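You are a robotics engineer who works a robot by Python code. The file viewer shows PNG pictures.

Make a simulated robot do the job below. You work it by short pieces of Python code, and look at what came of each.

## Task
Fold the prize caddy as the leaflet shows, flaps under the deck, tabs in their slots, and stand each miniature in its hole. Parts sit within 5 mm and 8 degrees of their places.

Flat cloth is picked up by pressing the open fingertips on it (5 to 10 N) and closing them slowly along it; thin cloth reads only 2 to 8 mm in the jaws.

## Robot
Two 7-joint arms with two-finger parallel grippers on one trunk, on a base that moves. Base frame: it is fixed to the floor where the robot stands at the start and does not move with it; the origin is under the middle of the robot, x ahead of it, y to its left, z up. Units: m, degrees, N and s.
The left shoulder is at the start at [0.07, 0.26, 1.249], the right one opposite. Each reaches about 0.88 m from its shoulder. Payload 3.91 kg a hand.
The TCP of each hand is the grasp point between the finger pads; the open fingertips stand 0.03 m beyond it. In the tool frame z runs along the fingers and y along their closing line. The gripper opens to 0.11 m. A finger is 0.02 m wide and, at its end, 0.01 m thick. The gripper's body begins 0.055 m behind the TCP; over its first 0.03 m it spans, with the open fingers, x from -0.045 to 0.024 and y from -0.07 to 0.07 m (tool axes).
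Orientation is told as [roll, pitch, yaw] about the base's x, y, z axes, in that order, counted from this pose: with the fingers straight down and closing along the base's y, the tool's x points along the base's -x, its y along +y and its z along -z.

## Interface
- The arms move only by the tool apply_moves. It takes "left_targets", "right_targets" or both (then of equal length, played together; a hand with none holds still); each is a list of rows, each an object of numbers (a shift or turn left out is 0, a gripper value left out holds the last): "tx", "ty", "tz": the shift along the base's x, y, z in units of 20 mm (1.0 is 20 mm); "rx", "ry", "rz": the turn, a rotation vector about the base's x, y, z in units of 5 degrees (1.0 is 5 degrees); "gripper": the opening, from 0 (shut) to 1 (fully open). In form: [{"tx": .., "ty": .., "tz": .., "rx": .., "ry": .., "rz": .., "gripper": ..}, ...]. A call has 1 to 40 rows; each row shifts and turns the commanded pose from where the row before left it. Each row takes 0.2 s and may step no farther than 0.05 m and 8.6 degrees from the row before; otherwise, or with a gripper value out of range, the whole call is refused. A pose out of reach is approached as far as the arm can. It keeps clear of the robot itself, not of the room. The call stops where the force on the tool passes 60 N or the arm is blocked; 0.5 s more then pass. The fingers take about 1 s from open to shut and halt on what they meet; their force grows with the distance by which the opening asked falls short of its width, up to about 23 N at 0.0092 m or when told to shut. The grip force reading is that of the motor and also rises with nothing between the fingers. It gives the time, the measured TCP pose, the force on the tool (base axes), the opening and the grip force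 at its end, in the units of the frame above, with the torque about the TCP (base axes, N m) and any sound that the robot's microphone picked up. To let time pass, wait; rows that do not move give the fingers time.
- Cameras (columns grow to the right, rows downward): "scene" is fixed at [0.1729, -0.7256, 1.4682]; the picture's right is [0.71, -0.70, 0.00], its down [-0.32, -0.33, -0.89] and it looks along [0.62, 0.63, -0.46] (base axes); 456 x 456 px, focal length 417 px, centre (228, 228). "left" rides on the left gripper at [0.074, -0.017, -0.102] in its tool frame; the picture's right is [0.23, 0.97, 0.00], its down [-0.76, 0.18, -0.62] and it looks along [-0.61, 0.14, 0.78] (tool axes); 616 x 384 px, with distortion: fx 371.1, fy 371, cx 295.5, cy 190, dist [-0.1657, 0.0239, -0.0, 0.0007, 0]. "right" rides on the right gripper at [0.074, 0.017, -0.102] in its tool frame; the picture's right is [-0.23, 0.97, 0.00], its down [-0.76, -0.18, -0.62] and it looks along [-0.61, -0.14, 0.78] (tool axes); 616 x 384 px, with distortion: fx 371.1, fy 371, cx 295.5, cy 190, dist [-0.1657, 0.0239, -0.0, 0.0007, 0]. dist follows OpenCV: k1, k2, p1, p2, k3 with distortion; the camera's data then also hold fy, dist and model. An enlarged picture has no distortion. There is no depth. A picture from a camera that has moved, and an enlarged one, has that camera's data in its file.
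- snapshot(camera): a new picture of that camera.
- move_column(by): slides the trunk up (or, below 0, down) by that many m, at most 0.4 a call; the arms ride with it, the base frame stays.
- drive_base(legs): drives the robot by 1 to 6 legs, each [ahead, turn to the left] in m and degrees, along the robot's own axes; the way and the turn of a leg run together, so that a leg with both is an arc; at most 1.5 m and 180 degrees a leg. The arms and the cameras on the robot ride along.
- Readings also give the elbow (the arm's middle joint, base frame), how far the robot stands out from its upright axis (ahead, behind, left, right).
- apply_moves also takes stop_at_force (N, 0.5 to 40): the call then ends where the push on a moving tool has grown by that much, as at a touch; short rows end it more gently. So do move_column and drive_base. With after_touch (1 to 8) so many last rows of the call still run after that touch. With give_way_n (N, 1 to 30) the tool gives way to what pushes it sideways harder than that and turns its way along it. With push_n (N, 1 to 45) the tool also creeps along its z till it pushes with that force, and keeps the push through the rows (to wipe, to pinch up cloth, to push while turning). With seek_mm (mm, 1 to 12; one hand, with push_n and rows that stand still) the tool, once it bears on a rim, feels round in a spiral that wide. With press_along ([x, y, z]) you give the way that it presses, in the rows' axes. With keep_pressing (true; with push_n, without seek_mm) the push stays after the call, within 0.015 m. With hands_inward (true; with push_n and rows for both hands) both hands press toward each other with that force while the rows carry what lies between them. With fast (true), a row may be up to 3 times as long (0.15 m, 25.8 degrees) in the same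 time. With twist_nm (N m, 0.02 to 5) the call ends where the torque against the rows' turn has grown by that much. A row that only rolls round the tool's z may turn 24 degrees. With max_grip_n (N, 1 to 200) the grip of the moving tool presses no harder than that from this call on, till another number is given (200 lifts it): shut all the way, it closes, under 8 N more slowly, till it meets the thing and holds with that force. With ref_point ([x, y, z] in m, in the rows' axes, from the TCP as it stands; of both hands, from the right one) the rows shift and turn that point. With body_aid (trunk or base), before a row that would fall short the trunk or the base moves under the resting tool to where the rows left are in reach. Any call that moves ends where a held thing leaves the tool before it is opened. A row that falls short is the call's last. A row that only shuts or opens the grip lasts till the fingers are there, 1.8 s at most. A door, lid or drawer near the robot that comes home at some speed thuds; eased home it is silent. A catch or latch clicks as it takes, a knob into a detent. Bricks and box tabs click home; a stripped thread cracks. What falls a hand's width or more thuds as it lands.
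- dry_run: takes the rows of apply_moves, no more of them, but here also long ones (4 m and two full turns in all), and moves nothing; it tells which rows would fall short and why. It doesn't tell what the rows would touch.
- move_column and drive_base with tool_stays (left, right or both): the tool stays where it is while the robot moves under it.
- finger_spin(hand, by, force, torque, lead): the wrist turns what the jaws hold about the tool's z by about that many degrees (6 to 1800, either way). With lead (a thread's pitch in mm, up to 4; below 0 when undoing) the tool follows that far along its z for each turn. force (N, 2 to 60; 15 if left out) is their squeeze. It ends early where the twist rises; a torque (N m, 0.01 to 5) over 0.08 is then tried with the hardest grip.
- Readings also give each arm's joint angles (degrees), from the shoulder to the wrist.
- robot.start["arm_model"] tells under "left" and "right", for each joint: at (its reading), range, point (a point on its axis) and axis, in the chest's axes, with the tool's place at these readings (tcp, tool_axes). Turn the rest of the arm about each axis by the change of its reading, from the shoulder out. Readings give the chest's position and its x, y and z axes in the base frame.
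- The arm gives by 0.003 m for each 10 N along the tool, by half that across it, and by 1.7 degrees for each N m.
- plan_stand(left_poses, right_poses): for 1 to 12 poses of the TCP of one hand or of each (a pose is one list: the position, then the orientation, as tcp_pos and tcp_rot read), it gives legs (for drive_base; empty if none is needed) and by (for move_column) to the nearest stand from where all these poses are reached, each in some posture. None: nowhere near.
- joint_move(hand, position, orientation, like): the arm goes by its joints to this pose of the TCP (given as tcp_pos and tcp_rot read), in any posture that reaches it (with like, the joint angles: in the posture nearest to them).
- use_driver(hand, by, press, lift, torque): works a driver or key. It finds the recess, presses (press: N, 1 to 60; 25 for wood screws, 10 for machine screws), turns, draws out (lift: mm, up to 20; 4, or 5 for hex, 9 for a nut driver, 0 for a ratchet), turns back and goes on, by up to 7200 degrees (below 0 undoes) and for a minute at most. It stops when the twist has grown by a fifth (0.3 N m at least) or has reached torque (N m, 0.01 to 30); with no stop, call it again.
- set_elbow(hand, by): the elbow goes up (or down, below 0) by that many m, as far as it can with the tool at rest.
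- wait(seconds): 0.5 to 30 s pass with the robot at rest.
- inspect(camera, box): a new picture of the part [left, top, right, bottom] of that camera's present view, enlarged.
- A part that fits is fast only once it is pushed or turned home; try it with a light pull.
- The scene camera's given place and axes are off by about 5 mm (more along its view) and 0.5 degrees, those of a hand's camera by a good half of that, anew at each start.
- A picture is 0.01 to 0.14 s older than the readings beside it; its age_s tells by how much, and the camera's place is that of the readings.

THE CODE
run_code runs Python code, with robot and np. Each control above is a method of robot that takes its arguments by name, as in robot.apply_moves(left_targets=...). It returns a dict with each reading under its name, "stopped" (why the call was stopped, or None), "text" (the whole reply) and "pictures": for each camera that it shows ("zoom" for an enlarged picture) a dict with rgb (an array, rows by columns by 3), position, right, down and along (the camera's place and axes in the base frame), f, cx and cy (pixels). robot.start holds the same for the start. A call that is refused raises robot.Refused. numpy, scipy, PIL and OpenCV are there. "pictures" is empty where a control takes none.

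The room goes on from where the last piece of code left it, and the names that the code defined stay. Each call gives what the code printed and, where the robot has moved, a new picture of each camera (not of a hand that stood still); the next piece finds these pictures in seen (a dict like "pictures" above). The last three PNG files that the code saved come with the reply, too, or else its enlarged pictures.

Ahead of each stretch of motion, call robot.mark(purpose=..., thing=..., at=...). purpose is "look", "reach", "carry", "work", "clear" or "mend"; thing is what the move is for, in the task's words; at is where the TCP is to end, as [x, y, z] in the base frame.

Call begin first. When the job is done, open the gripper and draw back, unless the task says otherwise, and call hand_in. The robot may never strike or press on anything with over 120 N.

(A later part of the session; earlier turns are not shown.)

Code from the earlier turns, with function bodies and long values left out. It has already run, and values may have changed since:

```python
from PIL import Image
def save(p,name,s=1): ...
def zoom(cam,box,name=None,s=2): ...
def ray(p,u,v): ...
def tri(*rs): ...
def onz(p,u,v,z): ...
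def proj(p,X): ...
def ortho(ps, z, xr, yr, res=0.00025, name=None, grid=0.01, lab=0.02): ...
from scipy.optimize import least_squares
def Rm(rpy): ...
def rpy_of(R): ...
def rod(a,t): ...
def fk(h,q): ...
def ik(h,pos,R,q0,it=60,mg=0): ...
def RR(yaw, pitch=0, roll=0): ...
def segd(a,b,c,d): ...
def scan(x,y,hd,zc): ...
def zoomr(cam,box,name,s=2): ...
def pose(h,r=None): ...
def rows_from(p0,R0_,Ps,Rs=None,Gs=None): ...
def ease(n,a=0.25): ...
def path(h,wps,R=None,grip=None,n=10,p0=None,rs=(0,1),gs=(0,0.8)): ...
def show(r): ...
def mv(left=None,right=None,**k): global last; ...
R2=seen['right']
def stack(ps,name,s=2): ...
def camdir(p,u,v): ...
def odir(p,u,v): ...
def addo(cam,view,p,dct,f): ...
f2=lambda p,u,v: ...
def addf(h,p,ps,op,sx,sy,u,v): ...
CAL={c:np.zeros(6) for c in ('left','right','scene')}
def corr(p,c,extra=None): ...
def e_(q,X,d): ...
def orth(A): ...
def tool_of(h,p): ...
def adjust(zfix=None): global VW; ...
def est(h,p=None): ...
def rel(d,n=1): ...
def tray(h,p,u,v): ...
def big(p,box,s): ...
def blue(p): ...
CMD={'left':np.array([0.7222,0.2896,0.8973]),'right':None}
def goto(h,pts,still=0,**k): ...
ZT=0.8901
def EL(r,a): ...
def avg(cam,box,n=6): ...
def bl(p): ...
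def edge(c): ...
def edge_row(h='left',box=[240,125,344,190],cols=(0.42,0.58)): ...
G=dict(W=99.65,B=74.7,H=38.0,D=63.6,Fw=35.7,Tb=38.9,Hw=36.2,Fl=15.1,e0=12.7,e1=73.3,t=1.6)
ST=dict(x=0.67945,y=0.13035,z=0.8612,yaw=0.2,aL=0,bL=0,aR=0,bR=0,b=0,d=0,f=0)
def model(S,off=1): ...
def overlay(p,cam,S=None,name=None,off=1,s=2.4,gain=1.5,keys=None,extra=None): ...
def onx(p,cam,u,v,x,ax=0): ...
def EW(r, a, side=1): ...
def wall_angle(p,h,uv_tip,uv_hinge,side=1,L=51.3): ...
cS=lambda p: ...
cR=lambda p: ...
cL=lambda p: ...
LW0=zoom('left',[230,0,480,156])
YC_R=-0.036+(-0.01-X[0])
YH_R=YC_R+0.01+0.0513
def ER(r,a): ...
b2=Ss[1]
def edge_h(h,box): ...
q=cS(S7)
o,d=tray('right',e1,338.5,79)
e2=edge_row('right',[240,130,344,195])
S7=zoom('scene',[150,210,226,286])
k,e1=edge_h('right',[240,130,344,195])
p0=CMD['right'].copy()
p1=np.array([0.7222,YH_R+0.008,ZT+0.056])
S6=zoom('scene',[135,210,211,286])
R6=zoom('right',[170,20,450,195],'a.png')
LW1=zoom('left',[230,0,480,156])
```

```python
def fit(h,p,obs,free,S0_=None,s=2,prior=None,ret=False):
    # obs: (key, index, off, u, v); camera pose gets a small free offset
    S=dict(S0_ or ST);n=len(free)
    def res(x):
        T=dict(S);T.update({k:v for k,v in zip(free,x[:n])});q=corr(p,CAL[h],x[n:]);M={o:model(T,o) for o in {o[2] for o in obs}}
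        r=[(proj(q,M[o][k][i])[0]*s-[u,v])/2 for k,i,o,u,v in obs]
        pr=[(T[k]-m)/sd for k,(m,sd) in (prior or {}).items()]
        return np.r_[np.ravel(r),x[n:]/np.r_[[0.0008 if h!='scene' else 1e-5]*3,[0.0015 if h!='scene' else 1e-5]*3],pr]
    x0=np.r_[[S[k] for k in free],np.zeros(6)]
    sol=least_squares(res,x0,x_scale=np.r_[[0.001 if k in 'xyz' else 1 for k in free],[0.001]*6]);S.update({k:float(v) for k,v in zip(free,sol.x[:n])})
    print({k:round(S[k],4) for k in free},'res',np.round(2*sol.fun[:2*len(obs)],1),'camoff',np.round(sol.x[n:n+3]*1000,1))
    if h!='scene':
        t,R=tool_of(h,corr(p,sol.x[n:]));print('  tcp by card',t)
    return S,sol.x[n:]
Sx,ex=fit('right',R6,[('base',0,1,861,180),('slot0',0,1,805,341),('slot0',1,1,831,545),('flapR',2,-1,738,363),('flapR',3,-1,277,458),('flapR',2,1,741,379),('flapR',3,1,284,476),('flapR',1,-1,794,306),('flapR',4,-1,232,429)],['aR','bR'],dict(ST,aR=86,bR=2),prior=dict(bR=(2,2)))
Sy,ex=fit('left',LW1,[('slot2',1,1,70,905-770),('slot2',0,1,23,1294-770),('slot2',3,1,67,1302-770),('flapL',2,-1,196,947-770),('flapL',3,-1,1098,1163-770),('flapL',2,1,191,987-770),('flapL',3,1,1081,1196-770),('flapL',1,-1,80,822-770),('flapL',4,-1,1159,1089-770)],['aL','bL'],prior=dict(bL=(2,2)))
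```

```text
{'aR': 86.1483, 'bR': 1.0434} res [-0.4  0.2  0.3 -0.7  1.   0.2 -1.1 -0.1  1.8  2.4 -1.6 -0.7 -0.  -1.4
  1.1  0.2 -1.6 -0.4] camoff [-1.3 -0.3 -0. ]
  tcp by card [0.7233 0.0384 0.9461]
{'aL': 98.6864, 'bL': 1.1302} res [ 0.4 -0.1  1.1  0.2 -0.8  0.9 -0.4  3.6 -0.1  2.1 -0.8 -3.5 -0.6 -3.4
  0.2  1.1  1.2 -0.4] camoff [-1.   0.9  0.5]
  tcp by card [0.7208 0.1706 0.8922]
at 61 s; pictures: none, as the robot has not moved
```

```python
G['t']=2.0;ST.update(z=0.861,aL=98.7,bL=1.1,aR=86.1,bR=1.0)
def FP(a,b,side,s=11.6,dz=0):
    a=np.radians(a);f=a+np.radians(b)
    C=36.2*np.array([np.cos(a),np.sin(a)])+np.array([np.sin(f),-np.cos(f)])
    T=C+15.1*np.array([np.cos(f),np.sin(f)])+[15.1-s,0] if f<=np.pi else C+s*np.array([np.cos(f),np.sin(f)])
    yh=0.23015 if side==1 else 0.03085
    return [0.7222,yh+side*(T[0]/1000-0.01),0.891+T[1]/1000+dz]
CMD['right']=np.array([0.7230,0.0383,0.9460])
robot.mark(purpose='work',thing='fold the right flap in',at=FP(68,150,-1))
goto('right',[FP(86.1,1,-1,dz=0.0015),FP(86.1,1,-1,dz=-0.0004),FP(82,18,-1,dz=-0.0008),FP(81,35,-1,dz=-0.0007),FP(82,50,-1,dz=-0.0004)],still=2)
S6=zoom('scene',[135,210,211,286]);overlay(S6,'scene',dict(ST,aR=82,bR=50),'b.png',keys=('wallR','flapR'),off=-1)
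R6=zoom('right',[170,20,450,195],'a.png')
```

```text
t 62.8 stopped None
  left [0.7221, 0.1707, 0.8923] [0.1, 0.1, -90.0] F [0.8, 1.5, 12.3] T [0.01, 0.01, 0.0] open 0.024 0.0
  right [0.7219, 0.0421, 0.9425] [0.1, -0.3, 90.1] F [0.9, 1.5, 11.4] T [-0.07, 0.06, -0.04] open 0.0239 0.1
  | left_mean force: [0.83, 0.82, 12.69]
  | left_still pressing with: 12
  | right_mean force: [0.35, 0.97, 11.41]
  | right joints allow a turn about the tool's z of: [70.0, -170.0]
at 63 s; pictures: scene, right, b.png, a.png
```

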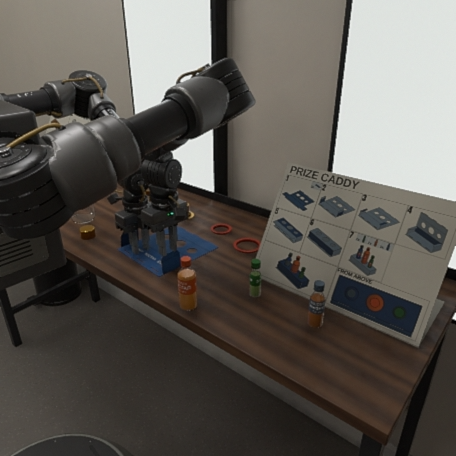

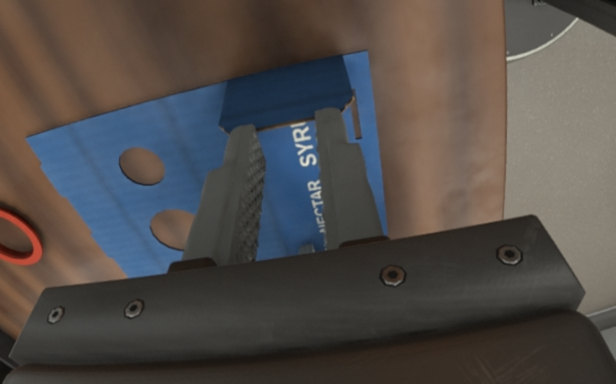

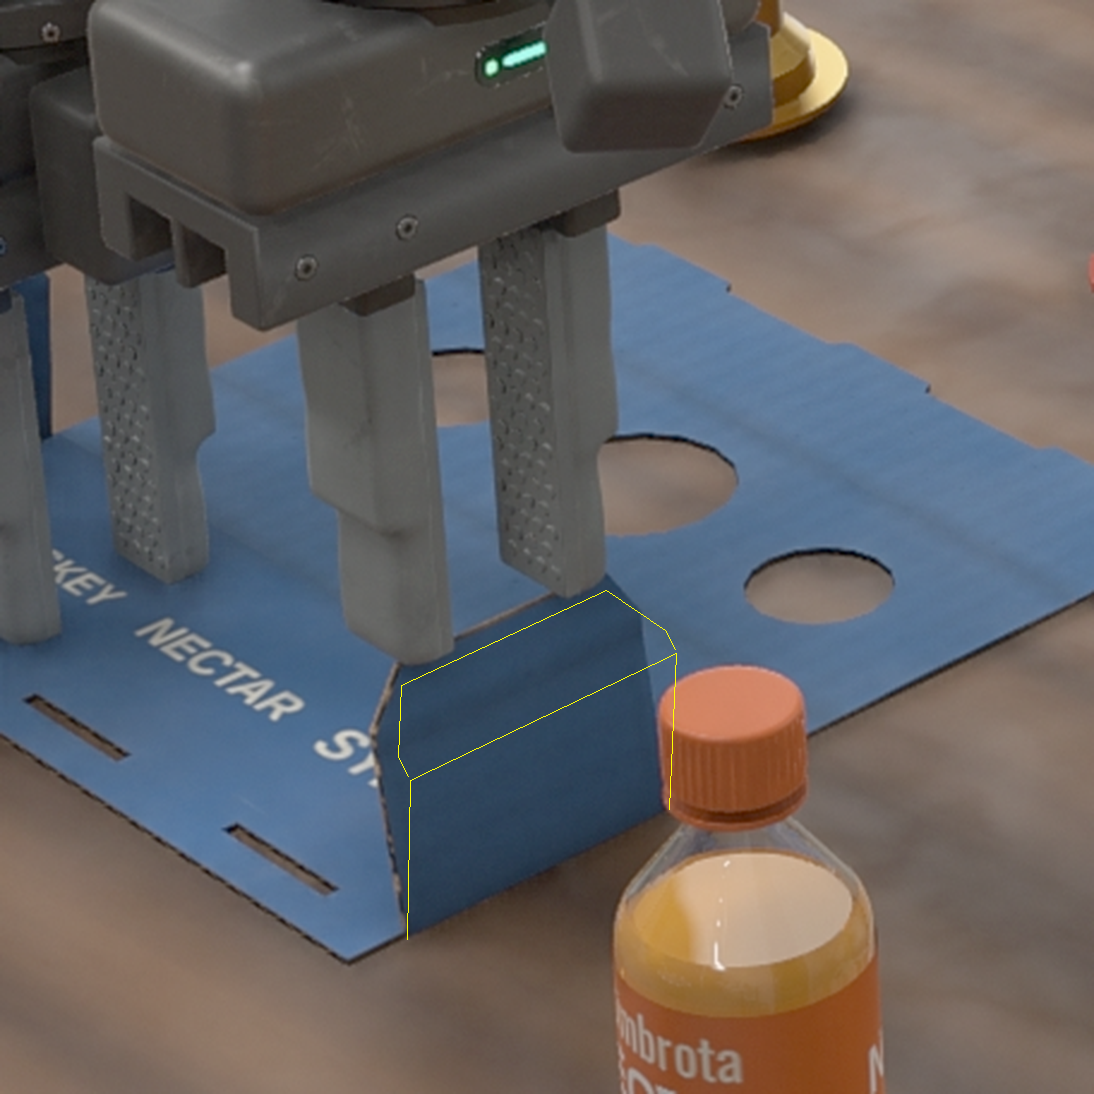

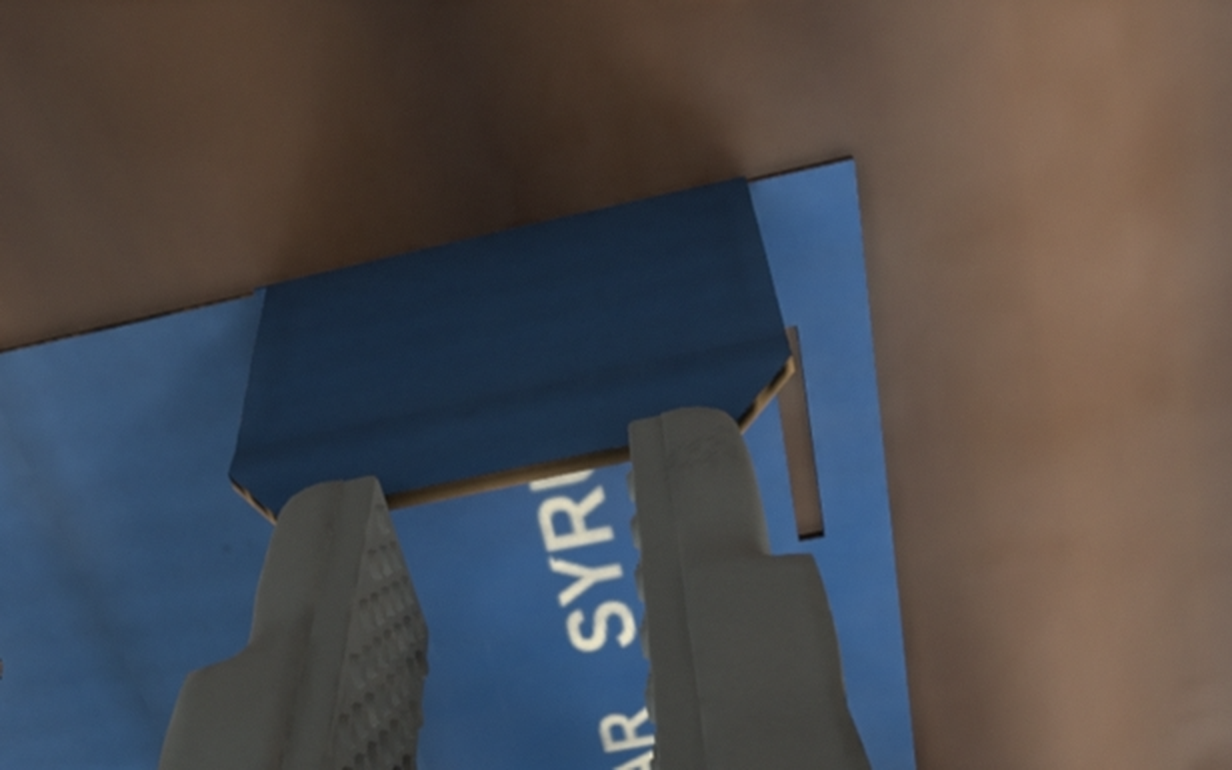

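```python
p0=CMD['right'].copy()
goto('right',[p0+[0,-0.012*u,0] for u in (0.25,0.55,0.82,1)],still=2)
S6=zoom('scene',[135,210,211,286]);overlay(S6,'scene',dict(ST,aR=68,bR=50),'b.png',keys=('wallR','flapR'),off=-1)
R6=zoom('right',[170,20,450,195],'a.png');print(CMD)
```

```text
t 64.2 stopped None
  left [0.7221, 0.1707, 0.8923] [0.1, 0.2, -90.0] F [0.7, 2.0, 12.4] T [0.03, 0.04, -0.04] open 0.024 0.1
  right [0.7224, 0.0299, 0.9407] [0.2, -0.2, 90.1] F [-1.9, -2.0, 10.9] T [-0.1, 0.05, 0.02] open 0.0239 0.0
  | left_mean force: [1.39, 1.36, 11.87]
  | left_still pressing with: 12
  | right_mean force: [-2.41, -0.66, 10.8]
  | right joints allow a turn about the tool's z of: [70.0, -180.0]
{'left': array([0.7222, 0.2578, 0.9323]), 'right': array([0.7222, 0.0297, 0.9383])}
at 64 s; pictures: scene, right, b.png, a.png
```

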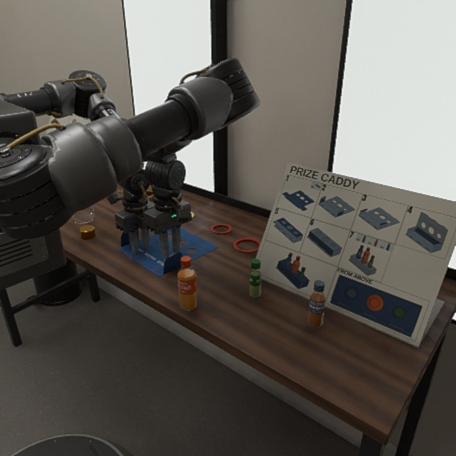

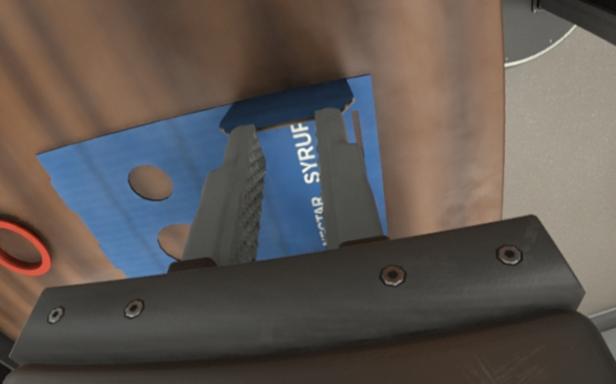

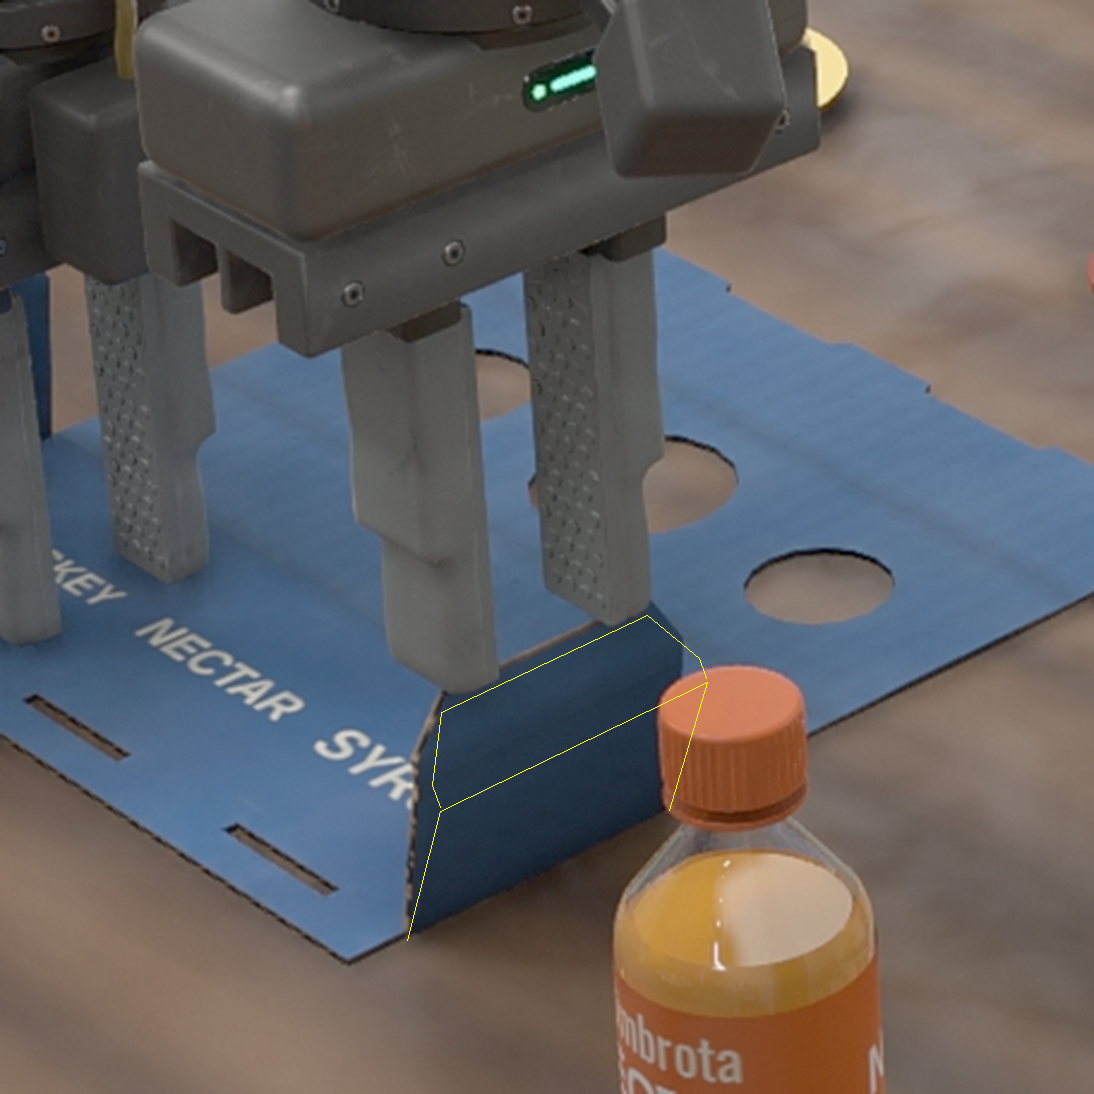

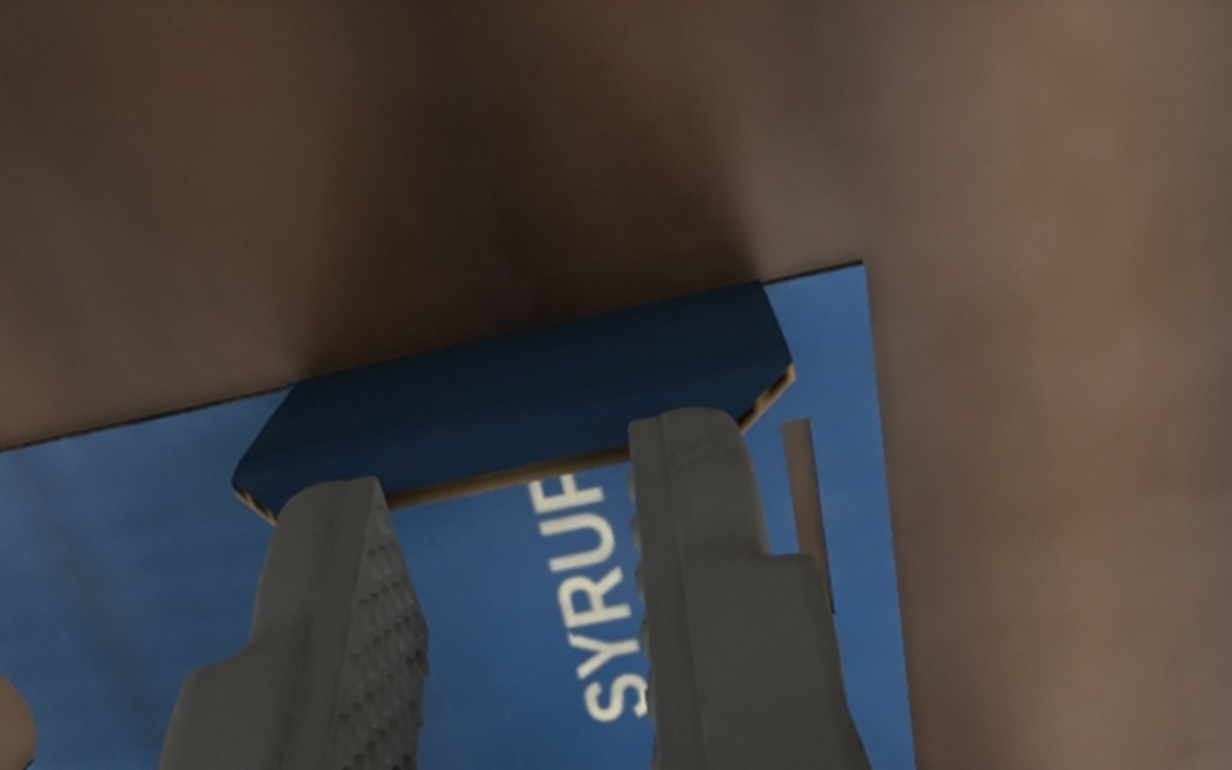

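```python
Sx,ex=fit('right',R6,[('base',0,1,864,265),('slot0',0,1,809,419),('flapR',1,-1,793,363),('flapR',4,-1,232,480),('flapR',1,1,795,379),('flapR',4,1,238,497)],['aR','bR'],dict(ST,aR=82,bR=5),prior=dict(bR=(5,5)))
p0=CMD['right'].copy()
goto('right',[p0+[0,-0.005*u,-0.003*v] for u,v in ((0.4,0.15),(0.75,0.4),(1,0.75),(1,1))],still=2)
S6=zoom('scene',[135,210,211,286]);overlay(S6,'scene',dict(ST,aR=60,bR=60),'b.png',keys=('wallR','flapR'),off=-1)
R6=zoom('right',[170,20,450,195],'a.png');print(CMD)
```

```text
{'aR': 79.4785, 'bR': 6.0494} res [-0.   0.2  0.3 -1.2  0.3 -1.5 -1.1  0.8  1.   0.9 -0.8  0.4] camoff [-0.4 -0.4 -1.2]
  tcp by card [0.7222 0.0295 0.9424]
t 65.5 stopped None
  left [0.7221, 0.1707, 0.8923] [0.0, 0.2, -90.0] F [-0.1, 1.6, 11.7] T [0.04, 0.01, 0.03] open 0.024 0.1
  right [0.724, 0.0248, 0.9352] [0.1, -0.2, 90.1] F [0.6, -0.7, 2.6] T [-0.06, -0.01, 0.0] open 0.0239 0.0
  | left_mean force: [-0.1, 1.08, 12.31]
  | left_still pressing with: 12
  | right_mean force: [-0.41, -0.51, 3.11]
  | right joints allow a turn about the tool's z of: [70.0, -280.0]
{'left': array([0.7222, 0.2578, 0.9323]), 'right': array([0.7222, 0.0247, 0.9353])}
at 66 s; pictures: scene, right, b.png, a.png
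```

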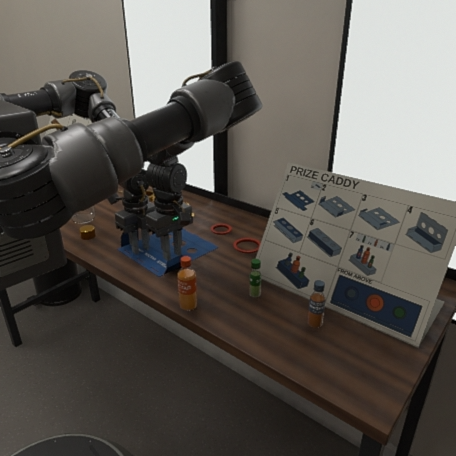

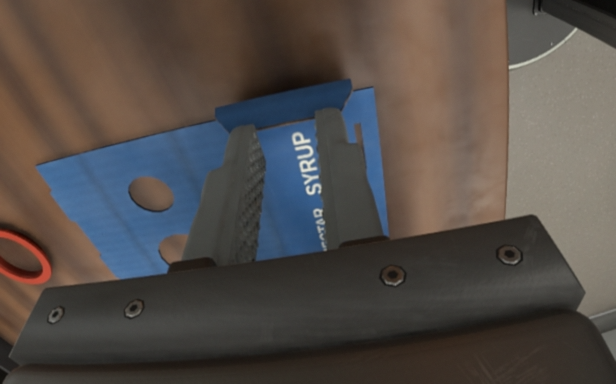

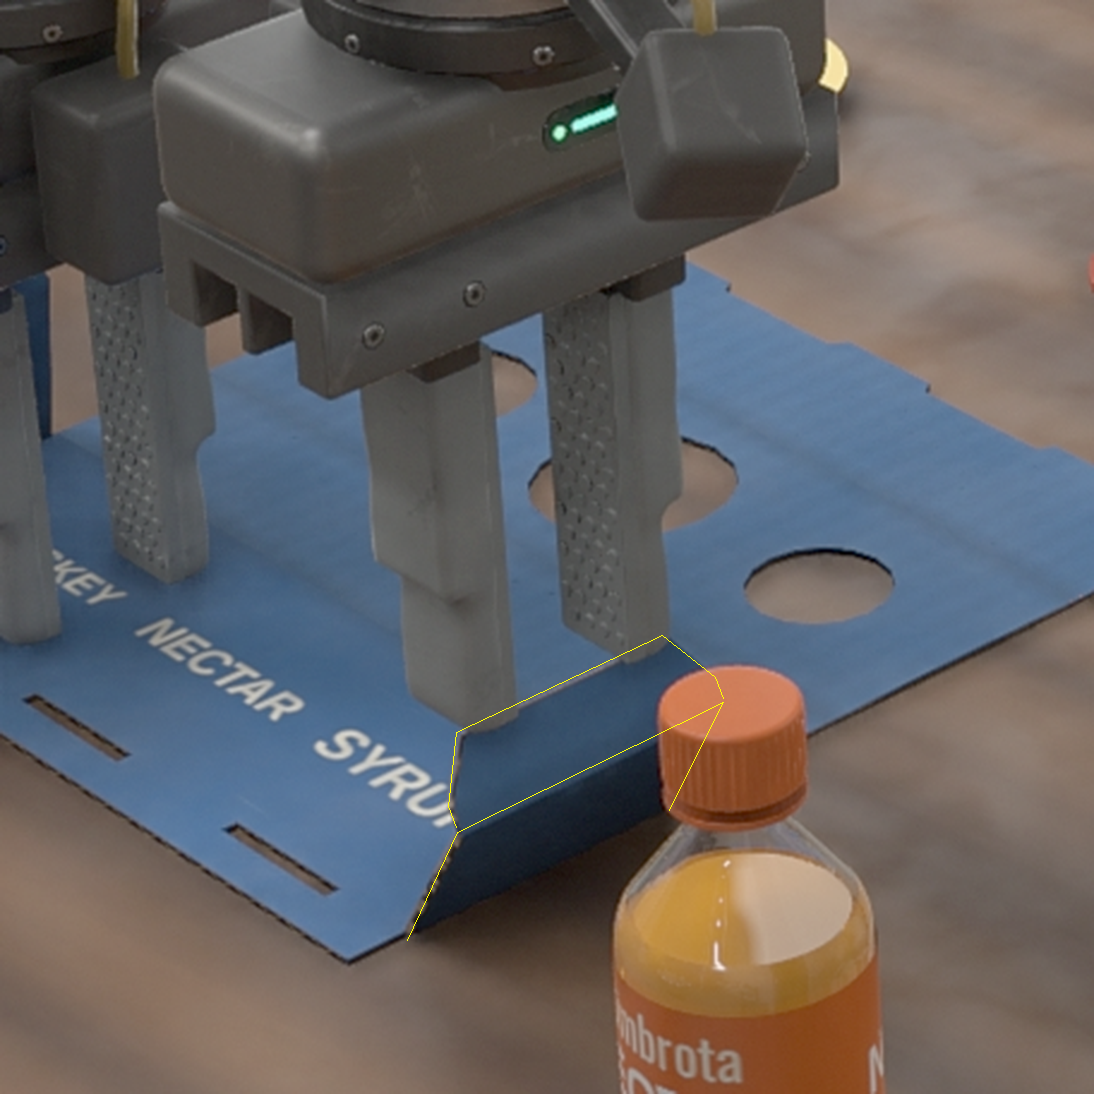

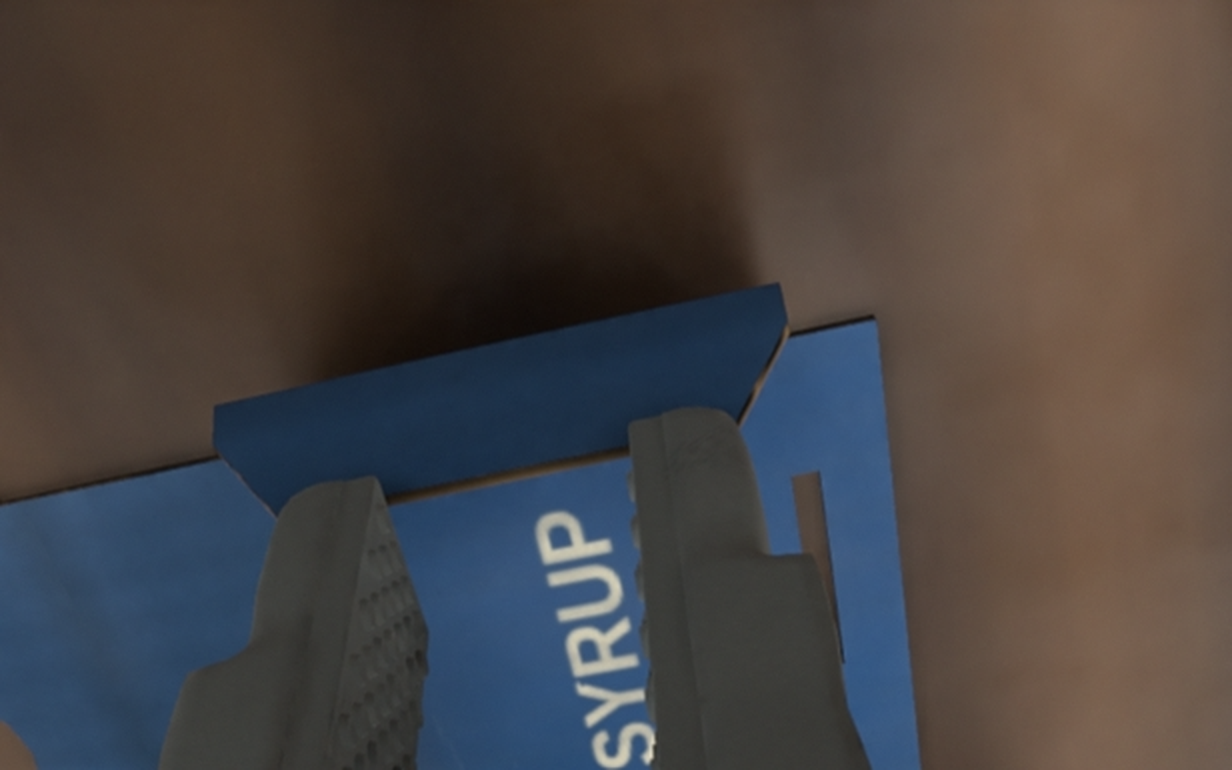

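```python
o,d=tray('right',R6,510/2,471/2);X=o+d*(0.03-o[2])/d[2];print('corner in tool',X*1000)
sR=15.1-(10-X[0]*1000);print(sR,FP(60,58,-1,sR),CMD['right'])
goto('right',[FP(a_,b_,-1,sR,-0.0005) for a_,b_ in [(66,70),(74,86),(79,103),(80,119),(78,132),(74,142),(70,149)]],still=4)
S6=zoom('scene',[135,210,211,286]);overlay(S6,'scene',dict(ST,aR=70,bR=149),'b.png',keys=('wallR','flapR'),off=-1)
R6=zoom('right',[170,20,450,195],'a.png');print(CMD)
```

```text
corner in tool [ 7.2418  0.2975 30.    ]
12.341818404538817 [0.7222, np.float64(0.02619789140974683), np.float64(0.9361520998319524)] [0.7222 0.0247 0.9353]
t 67.8 stopped None
  left [0.7221, 0.1706, 0.8923] [0.0, 0.2, -90.0] F [-0.8, 1.6, 12.8] T [0.02, 0.05, 0.03] open 0.024 0.2
  right [0.7222, 0.0382, 0.9165] [0.2, -0.3, 90.1] F [0.5, -0.3, 1.2] T [-0.01, 0.0, 0.01] open 0.0239 0.1
  | left_mean force: [-0.52, 1.7, 12.33]
  | left_still pressing with: 12
  | right_mean force: [-0.15, -0.05, 1.4]
  | right joints allow a turn about the tool's z of: [70.0, -170.0]
{'left': array([0.7222, 0.2578, 0.9323]), 'right': array([0.7222, 0.0387, 0.9175])}
at 68 s; pictures: scene, right, b.png, a.png
```

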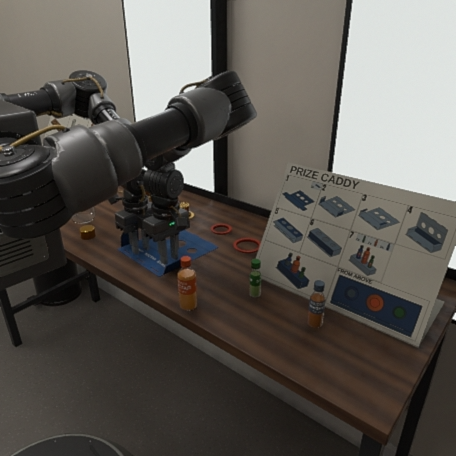

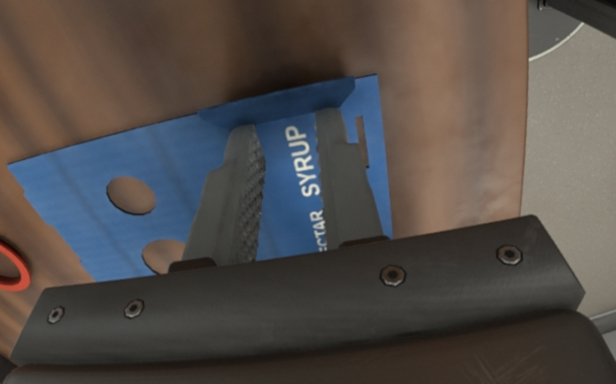

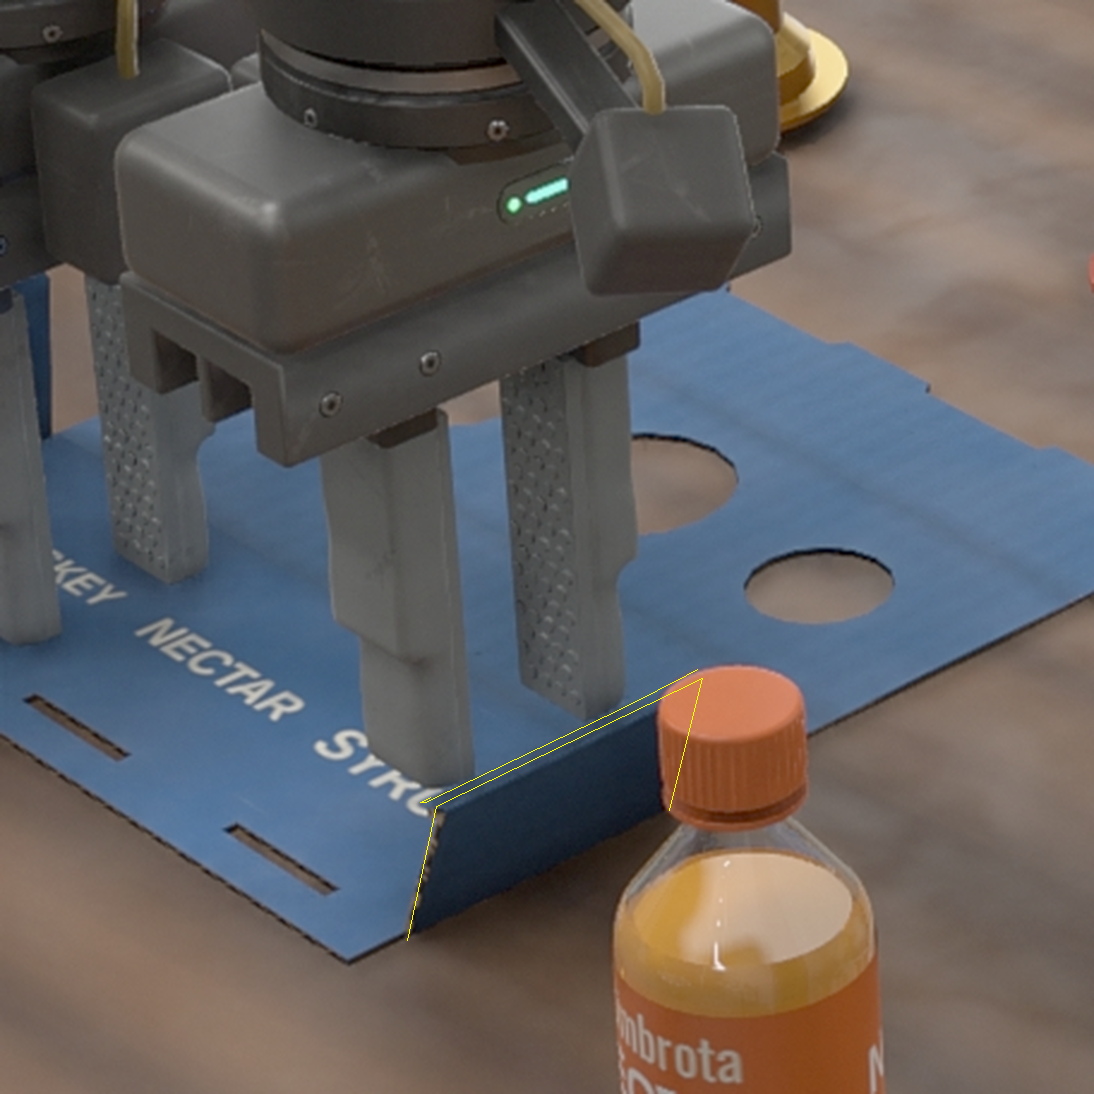

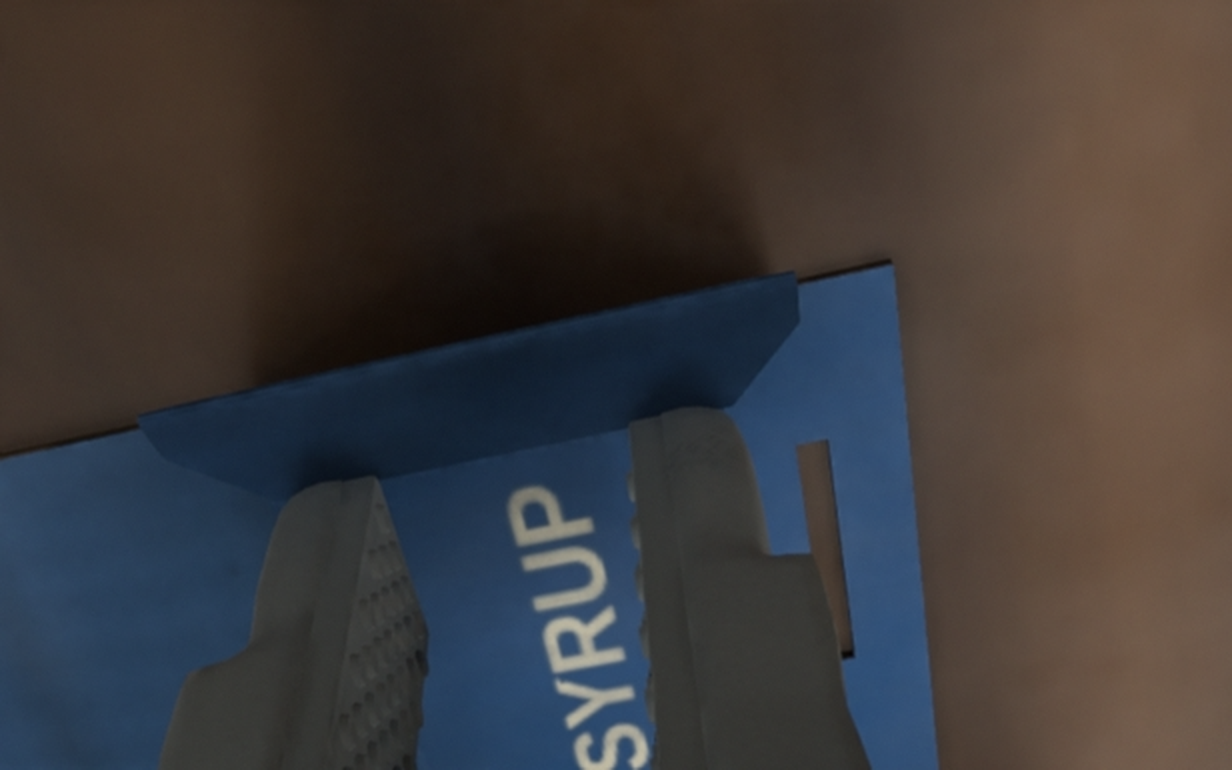

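```python
robot.mark(purpose='clear',thing='right flap',at=[0.722,0.055,0.945])
goto('right',[FP(a_,b_,-1,13.5,0) for a_,b_ in [(74,140),(81,120),(86,95)]]+[[0.7222,0.052,0.936],[0.720,0.055,0.944]],still=2)
S6=zoom('scene',[135,210,211,286]);overlay(S6,'scene',dict(ST,aR=86,bR=80),'b.png',keys=('wallR','flapR'),off=-1)
R6=zoom('right',[170,0,450,175],'a.png')
for v in (60,130,200): 
    row=R2['rgb'][v].astype(float);c=(row[:,0]-row[:,2])/(row.sum(1)+1);u=470+np.argmax(c[470:]<0.06);print(v,u,onz(cR(R2),u,v,0.860))
```

```text
t 69.5 stopped None
  left [0.7222, 0.1706, 0.8923] [0.0, 0.2, -90.0] F [-1.1, 1.4, 13.1] T [0.0, 0.03, 0.0] open 0.024 0.0
  right [0.7205, 0.0533, 0.9436] [0.0, -0.3, 90.1] F [0.3, 0.1, 0.7] T [-0.01, 0.01, -0.01] open 0.0239 0.0
  | left_mean force: [-0.36, 1.3, 12.3]
  | left_still pressing with: 12
  | right_mean force: [-0.15, -0.38, -0.12]
  | right joints allow a turn about the tool's z of: [70.0, -160.0]
60 483 [0.5963 0.1184 0.86  ]
130 486 [0.5911 0.171  0.86  ]
200 487 [0.584  0.2386 0.86  ]
at 70 s; pictures: scene, right, b.png, a.png
```

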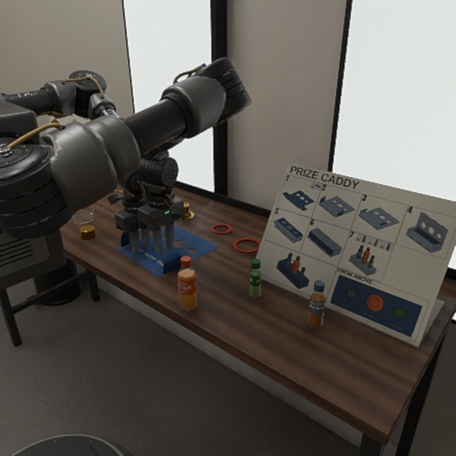

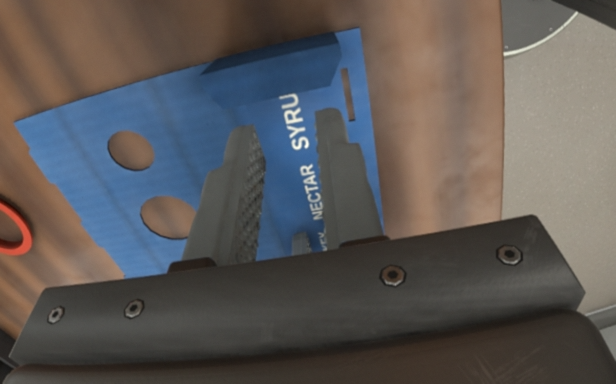

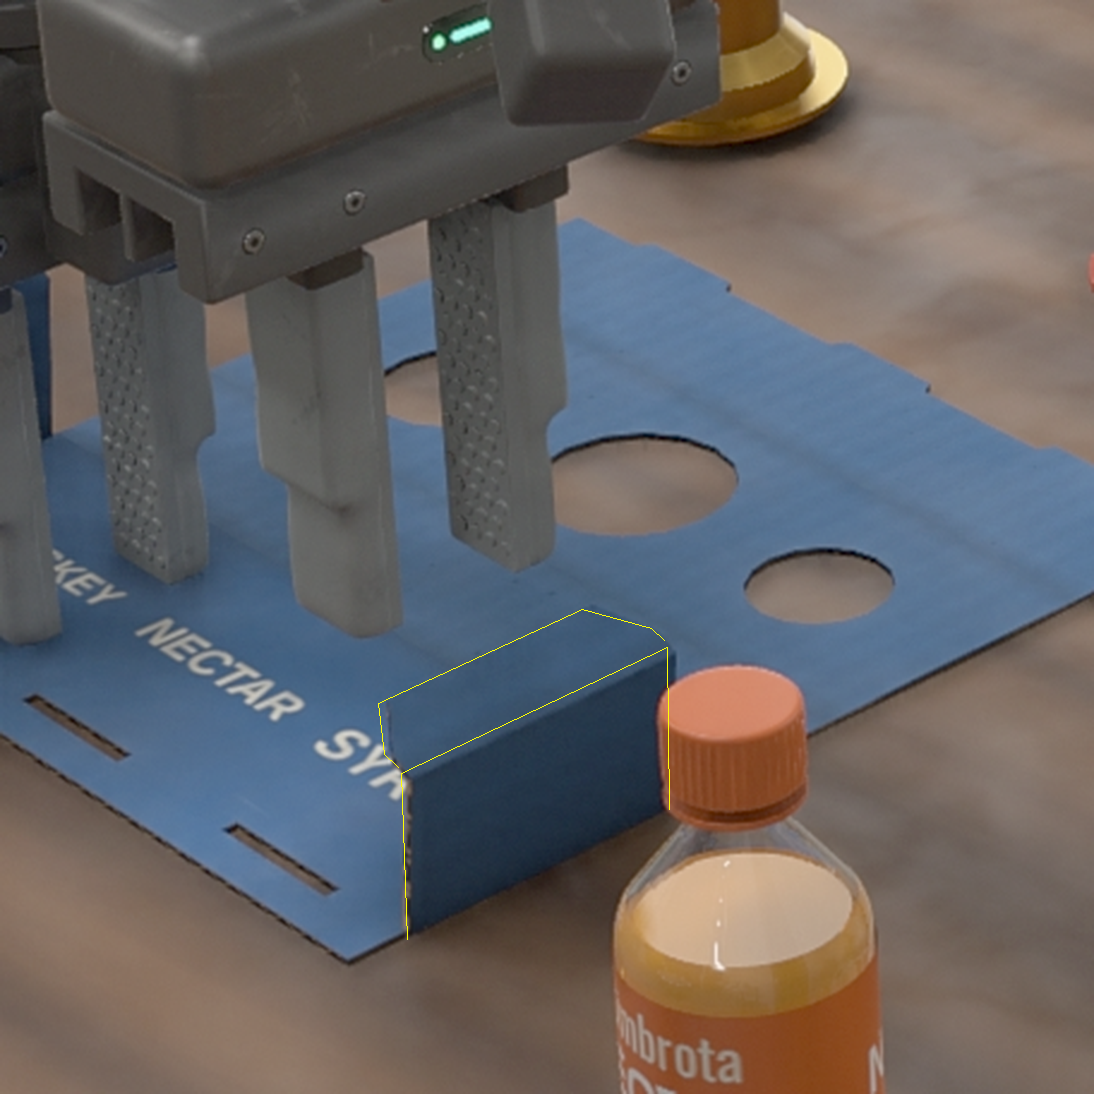

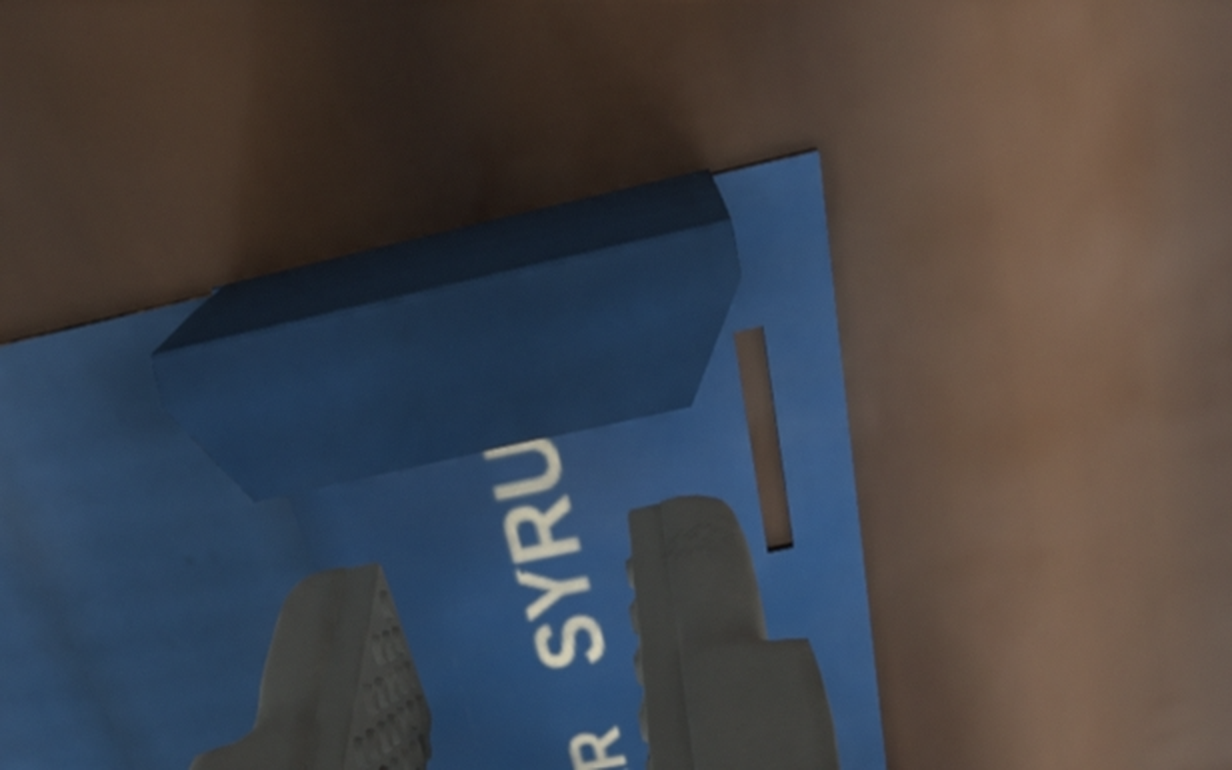

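```python
Sx,ex=fit('right',R6,[('base',0,1,819,152),('slot0',0,1,763,326),('slot0',1,1,793,547),('flapR',2,-1,693,405),('flapR',3,-1,256,502),('flapR',1,-1,740,275),('wallR',1,-1,730,217),('wallR',2,-1,152,354)],['aR','bR'],dict(ST,aR=84,bR=80))
Sy,ex=fit('scene',S6,[('flapR',2,-1,389,709),('wallR',1,-1,411,780),('wallR',2,-1,676,655)],['aR','bR'],dict(ST,aR=84,bR=80),s=2.4)
```

```text
{'aR': 82.5695, 'bR': 76.8697} res [-1.4 -0.6 -0.  -0.   1.4  0.4 -1.4 -1.5  0.1 -3.1  1.3 -1.9  2.1  3.2
 -2.2  3.3] camoff [-0.1 -0.2 -0.7]
  tcp by card [0.7201 0.0541 0.9441]
{'aR': 81.7351, 'bR': 82.1884} res [-1.2 -0.3 -0.3  1.3  1.2 -0.7] camoff [-0.  0. -0.]
at 70 s; pictures: none, as the robot has not moved
```

```python
ST.update(aR=82.3,bR=79)
def EW(r,a,side=1):
    a=np.radians(a);u=r*np.cos(a)+np.sin(a);z=r*np.sin(a)-np.cos(a)
    yh=0.23015 if side==1 else 0.03085
    return [0.7222,yh+side*(0.01+u/1000),0.891+z/1000]
robot.mark(purpose='work',thing='bend the right end wall in so that it stays upright',at=EW(31,155,-1))
PRr=[[0.721,0.040,0.943],[0.722,0.02,0.940],[0.7222,0.010,0.932],[0.7222,0.011,0.922]]+[EW(31,a_,-1) for a_ in (92,110,128,143,152,155)]
rr=rows_from(CMD['right'],None,PRr);CMD['right']=np.array(PRr[-1])
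tL=FP(98.7,1.1,1,s=11,dz=0.004)
rl=path('left',[[0.7212,0.176,0.925],[0.7218,0.192,0.947],tL],n=10,p0=[0.7212,0.1708,0.8888])
mv(rl,rr);CMD['left']=np.array(tL);est('left');print(CMD)
L6=zoom('left',[170,20,450,195],'a.png')
S6=zoom('scene',[105,195,205,295]);overlay(S6,'scene',dict(ST,aR=155),'b.png',keys=('wallR','flapR','base'),off=-1)
```

```text
t 72.6 stopped None
  left [0.7222, 0.2179, 0.9454] [-0.1, 0.2, -90.0] F [-0.9, -0.1, 0.3] T [0.0, -0.04, 0.0] open 0.024 0.1
  right [0.7223, 0.0469, 0.9044] [0.1, -0.3, 90.1] F [0.1, 0.4, 0.1] T [-0.01, 0.02, 0.0] open 0.0239 0.1
  | left joints allow a turn about the tool's z of: [270.0, -70.0]
  | right joints allow a turn about the tool's z of: [70.0, -280.0]
left read [0.7222, 0.2179, 0.9454] fk [0.7217 0.2174 0.9442] cam [0.7222 0.2178 0.9442] [ -0.0924   0.3045 -90.0832]
{'left': array([0.7222, 0.2172, 0.9458]), 'right': array([0.7222, 0.0485, 0.905 ])}
at 73 s; pictures: scene, right, left, a.png, b.png
```

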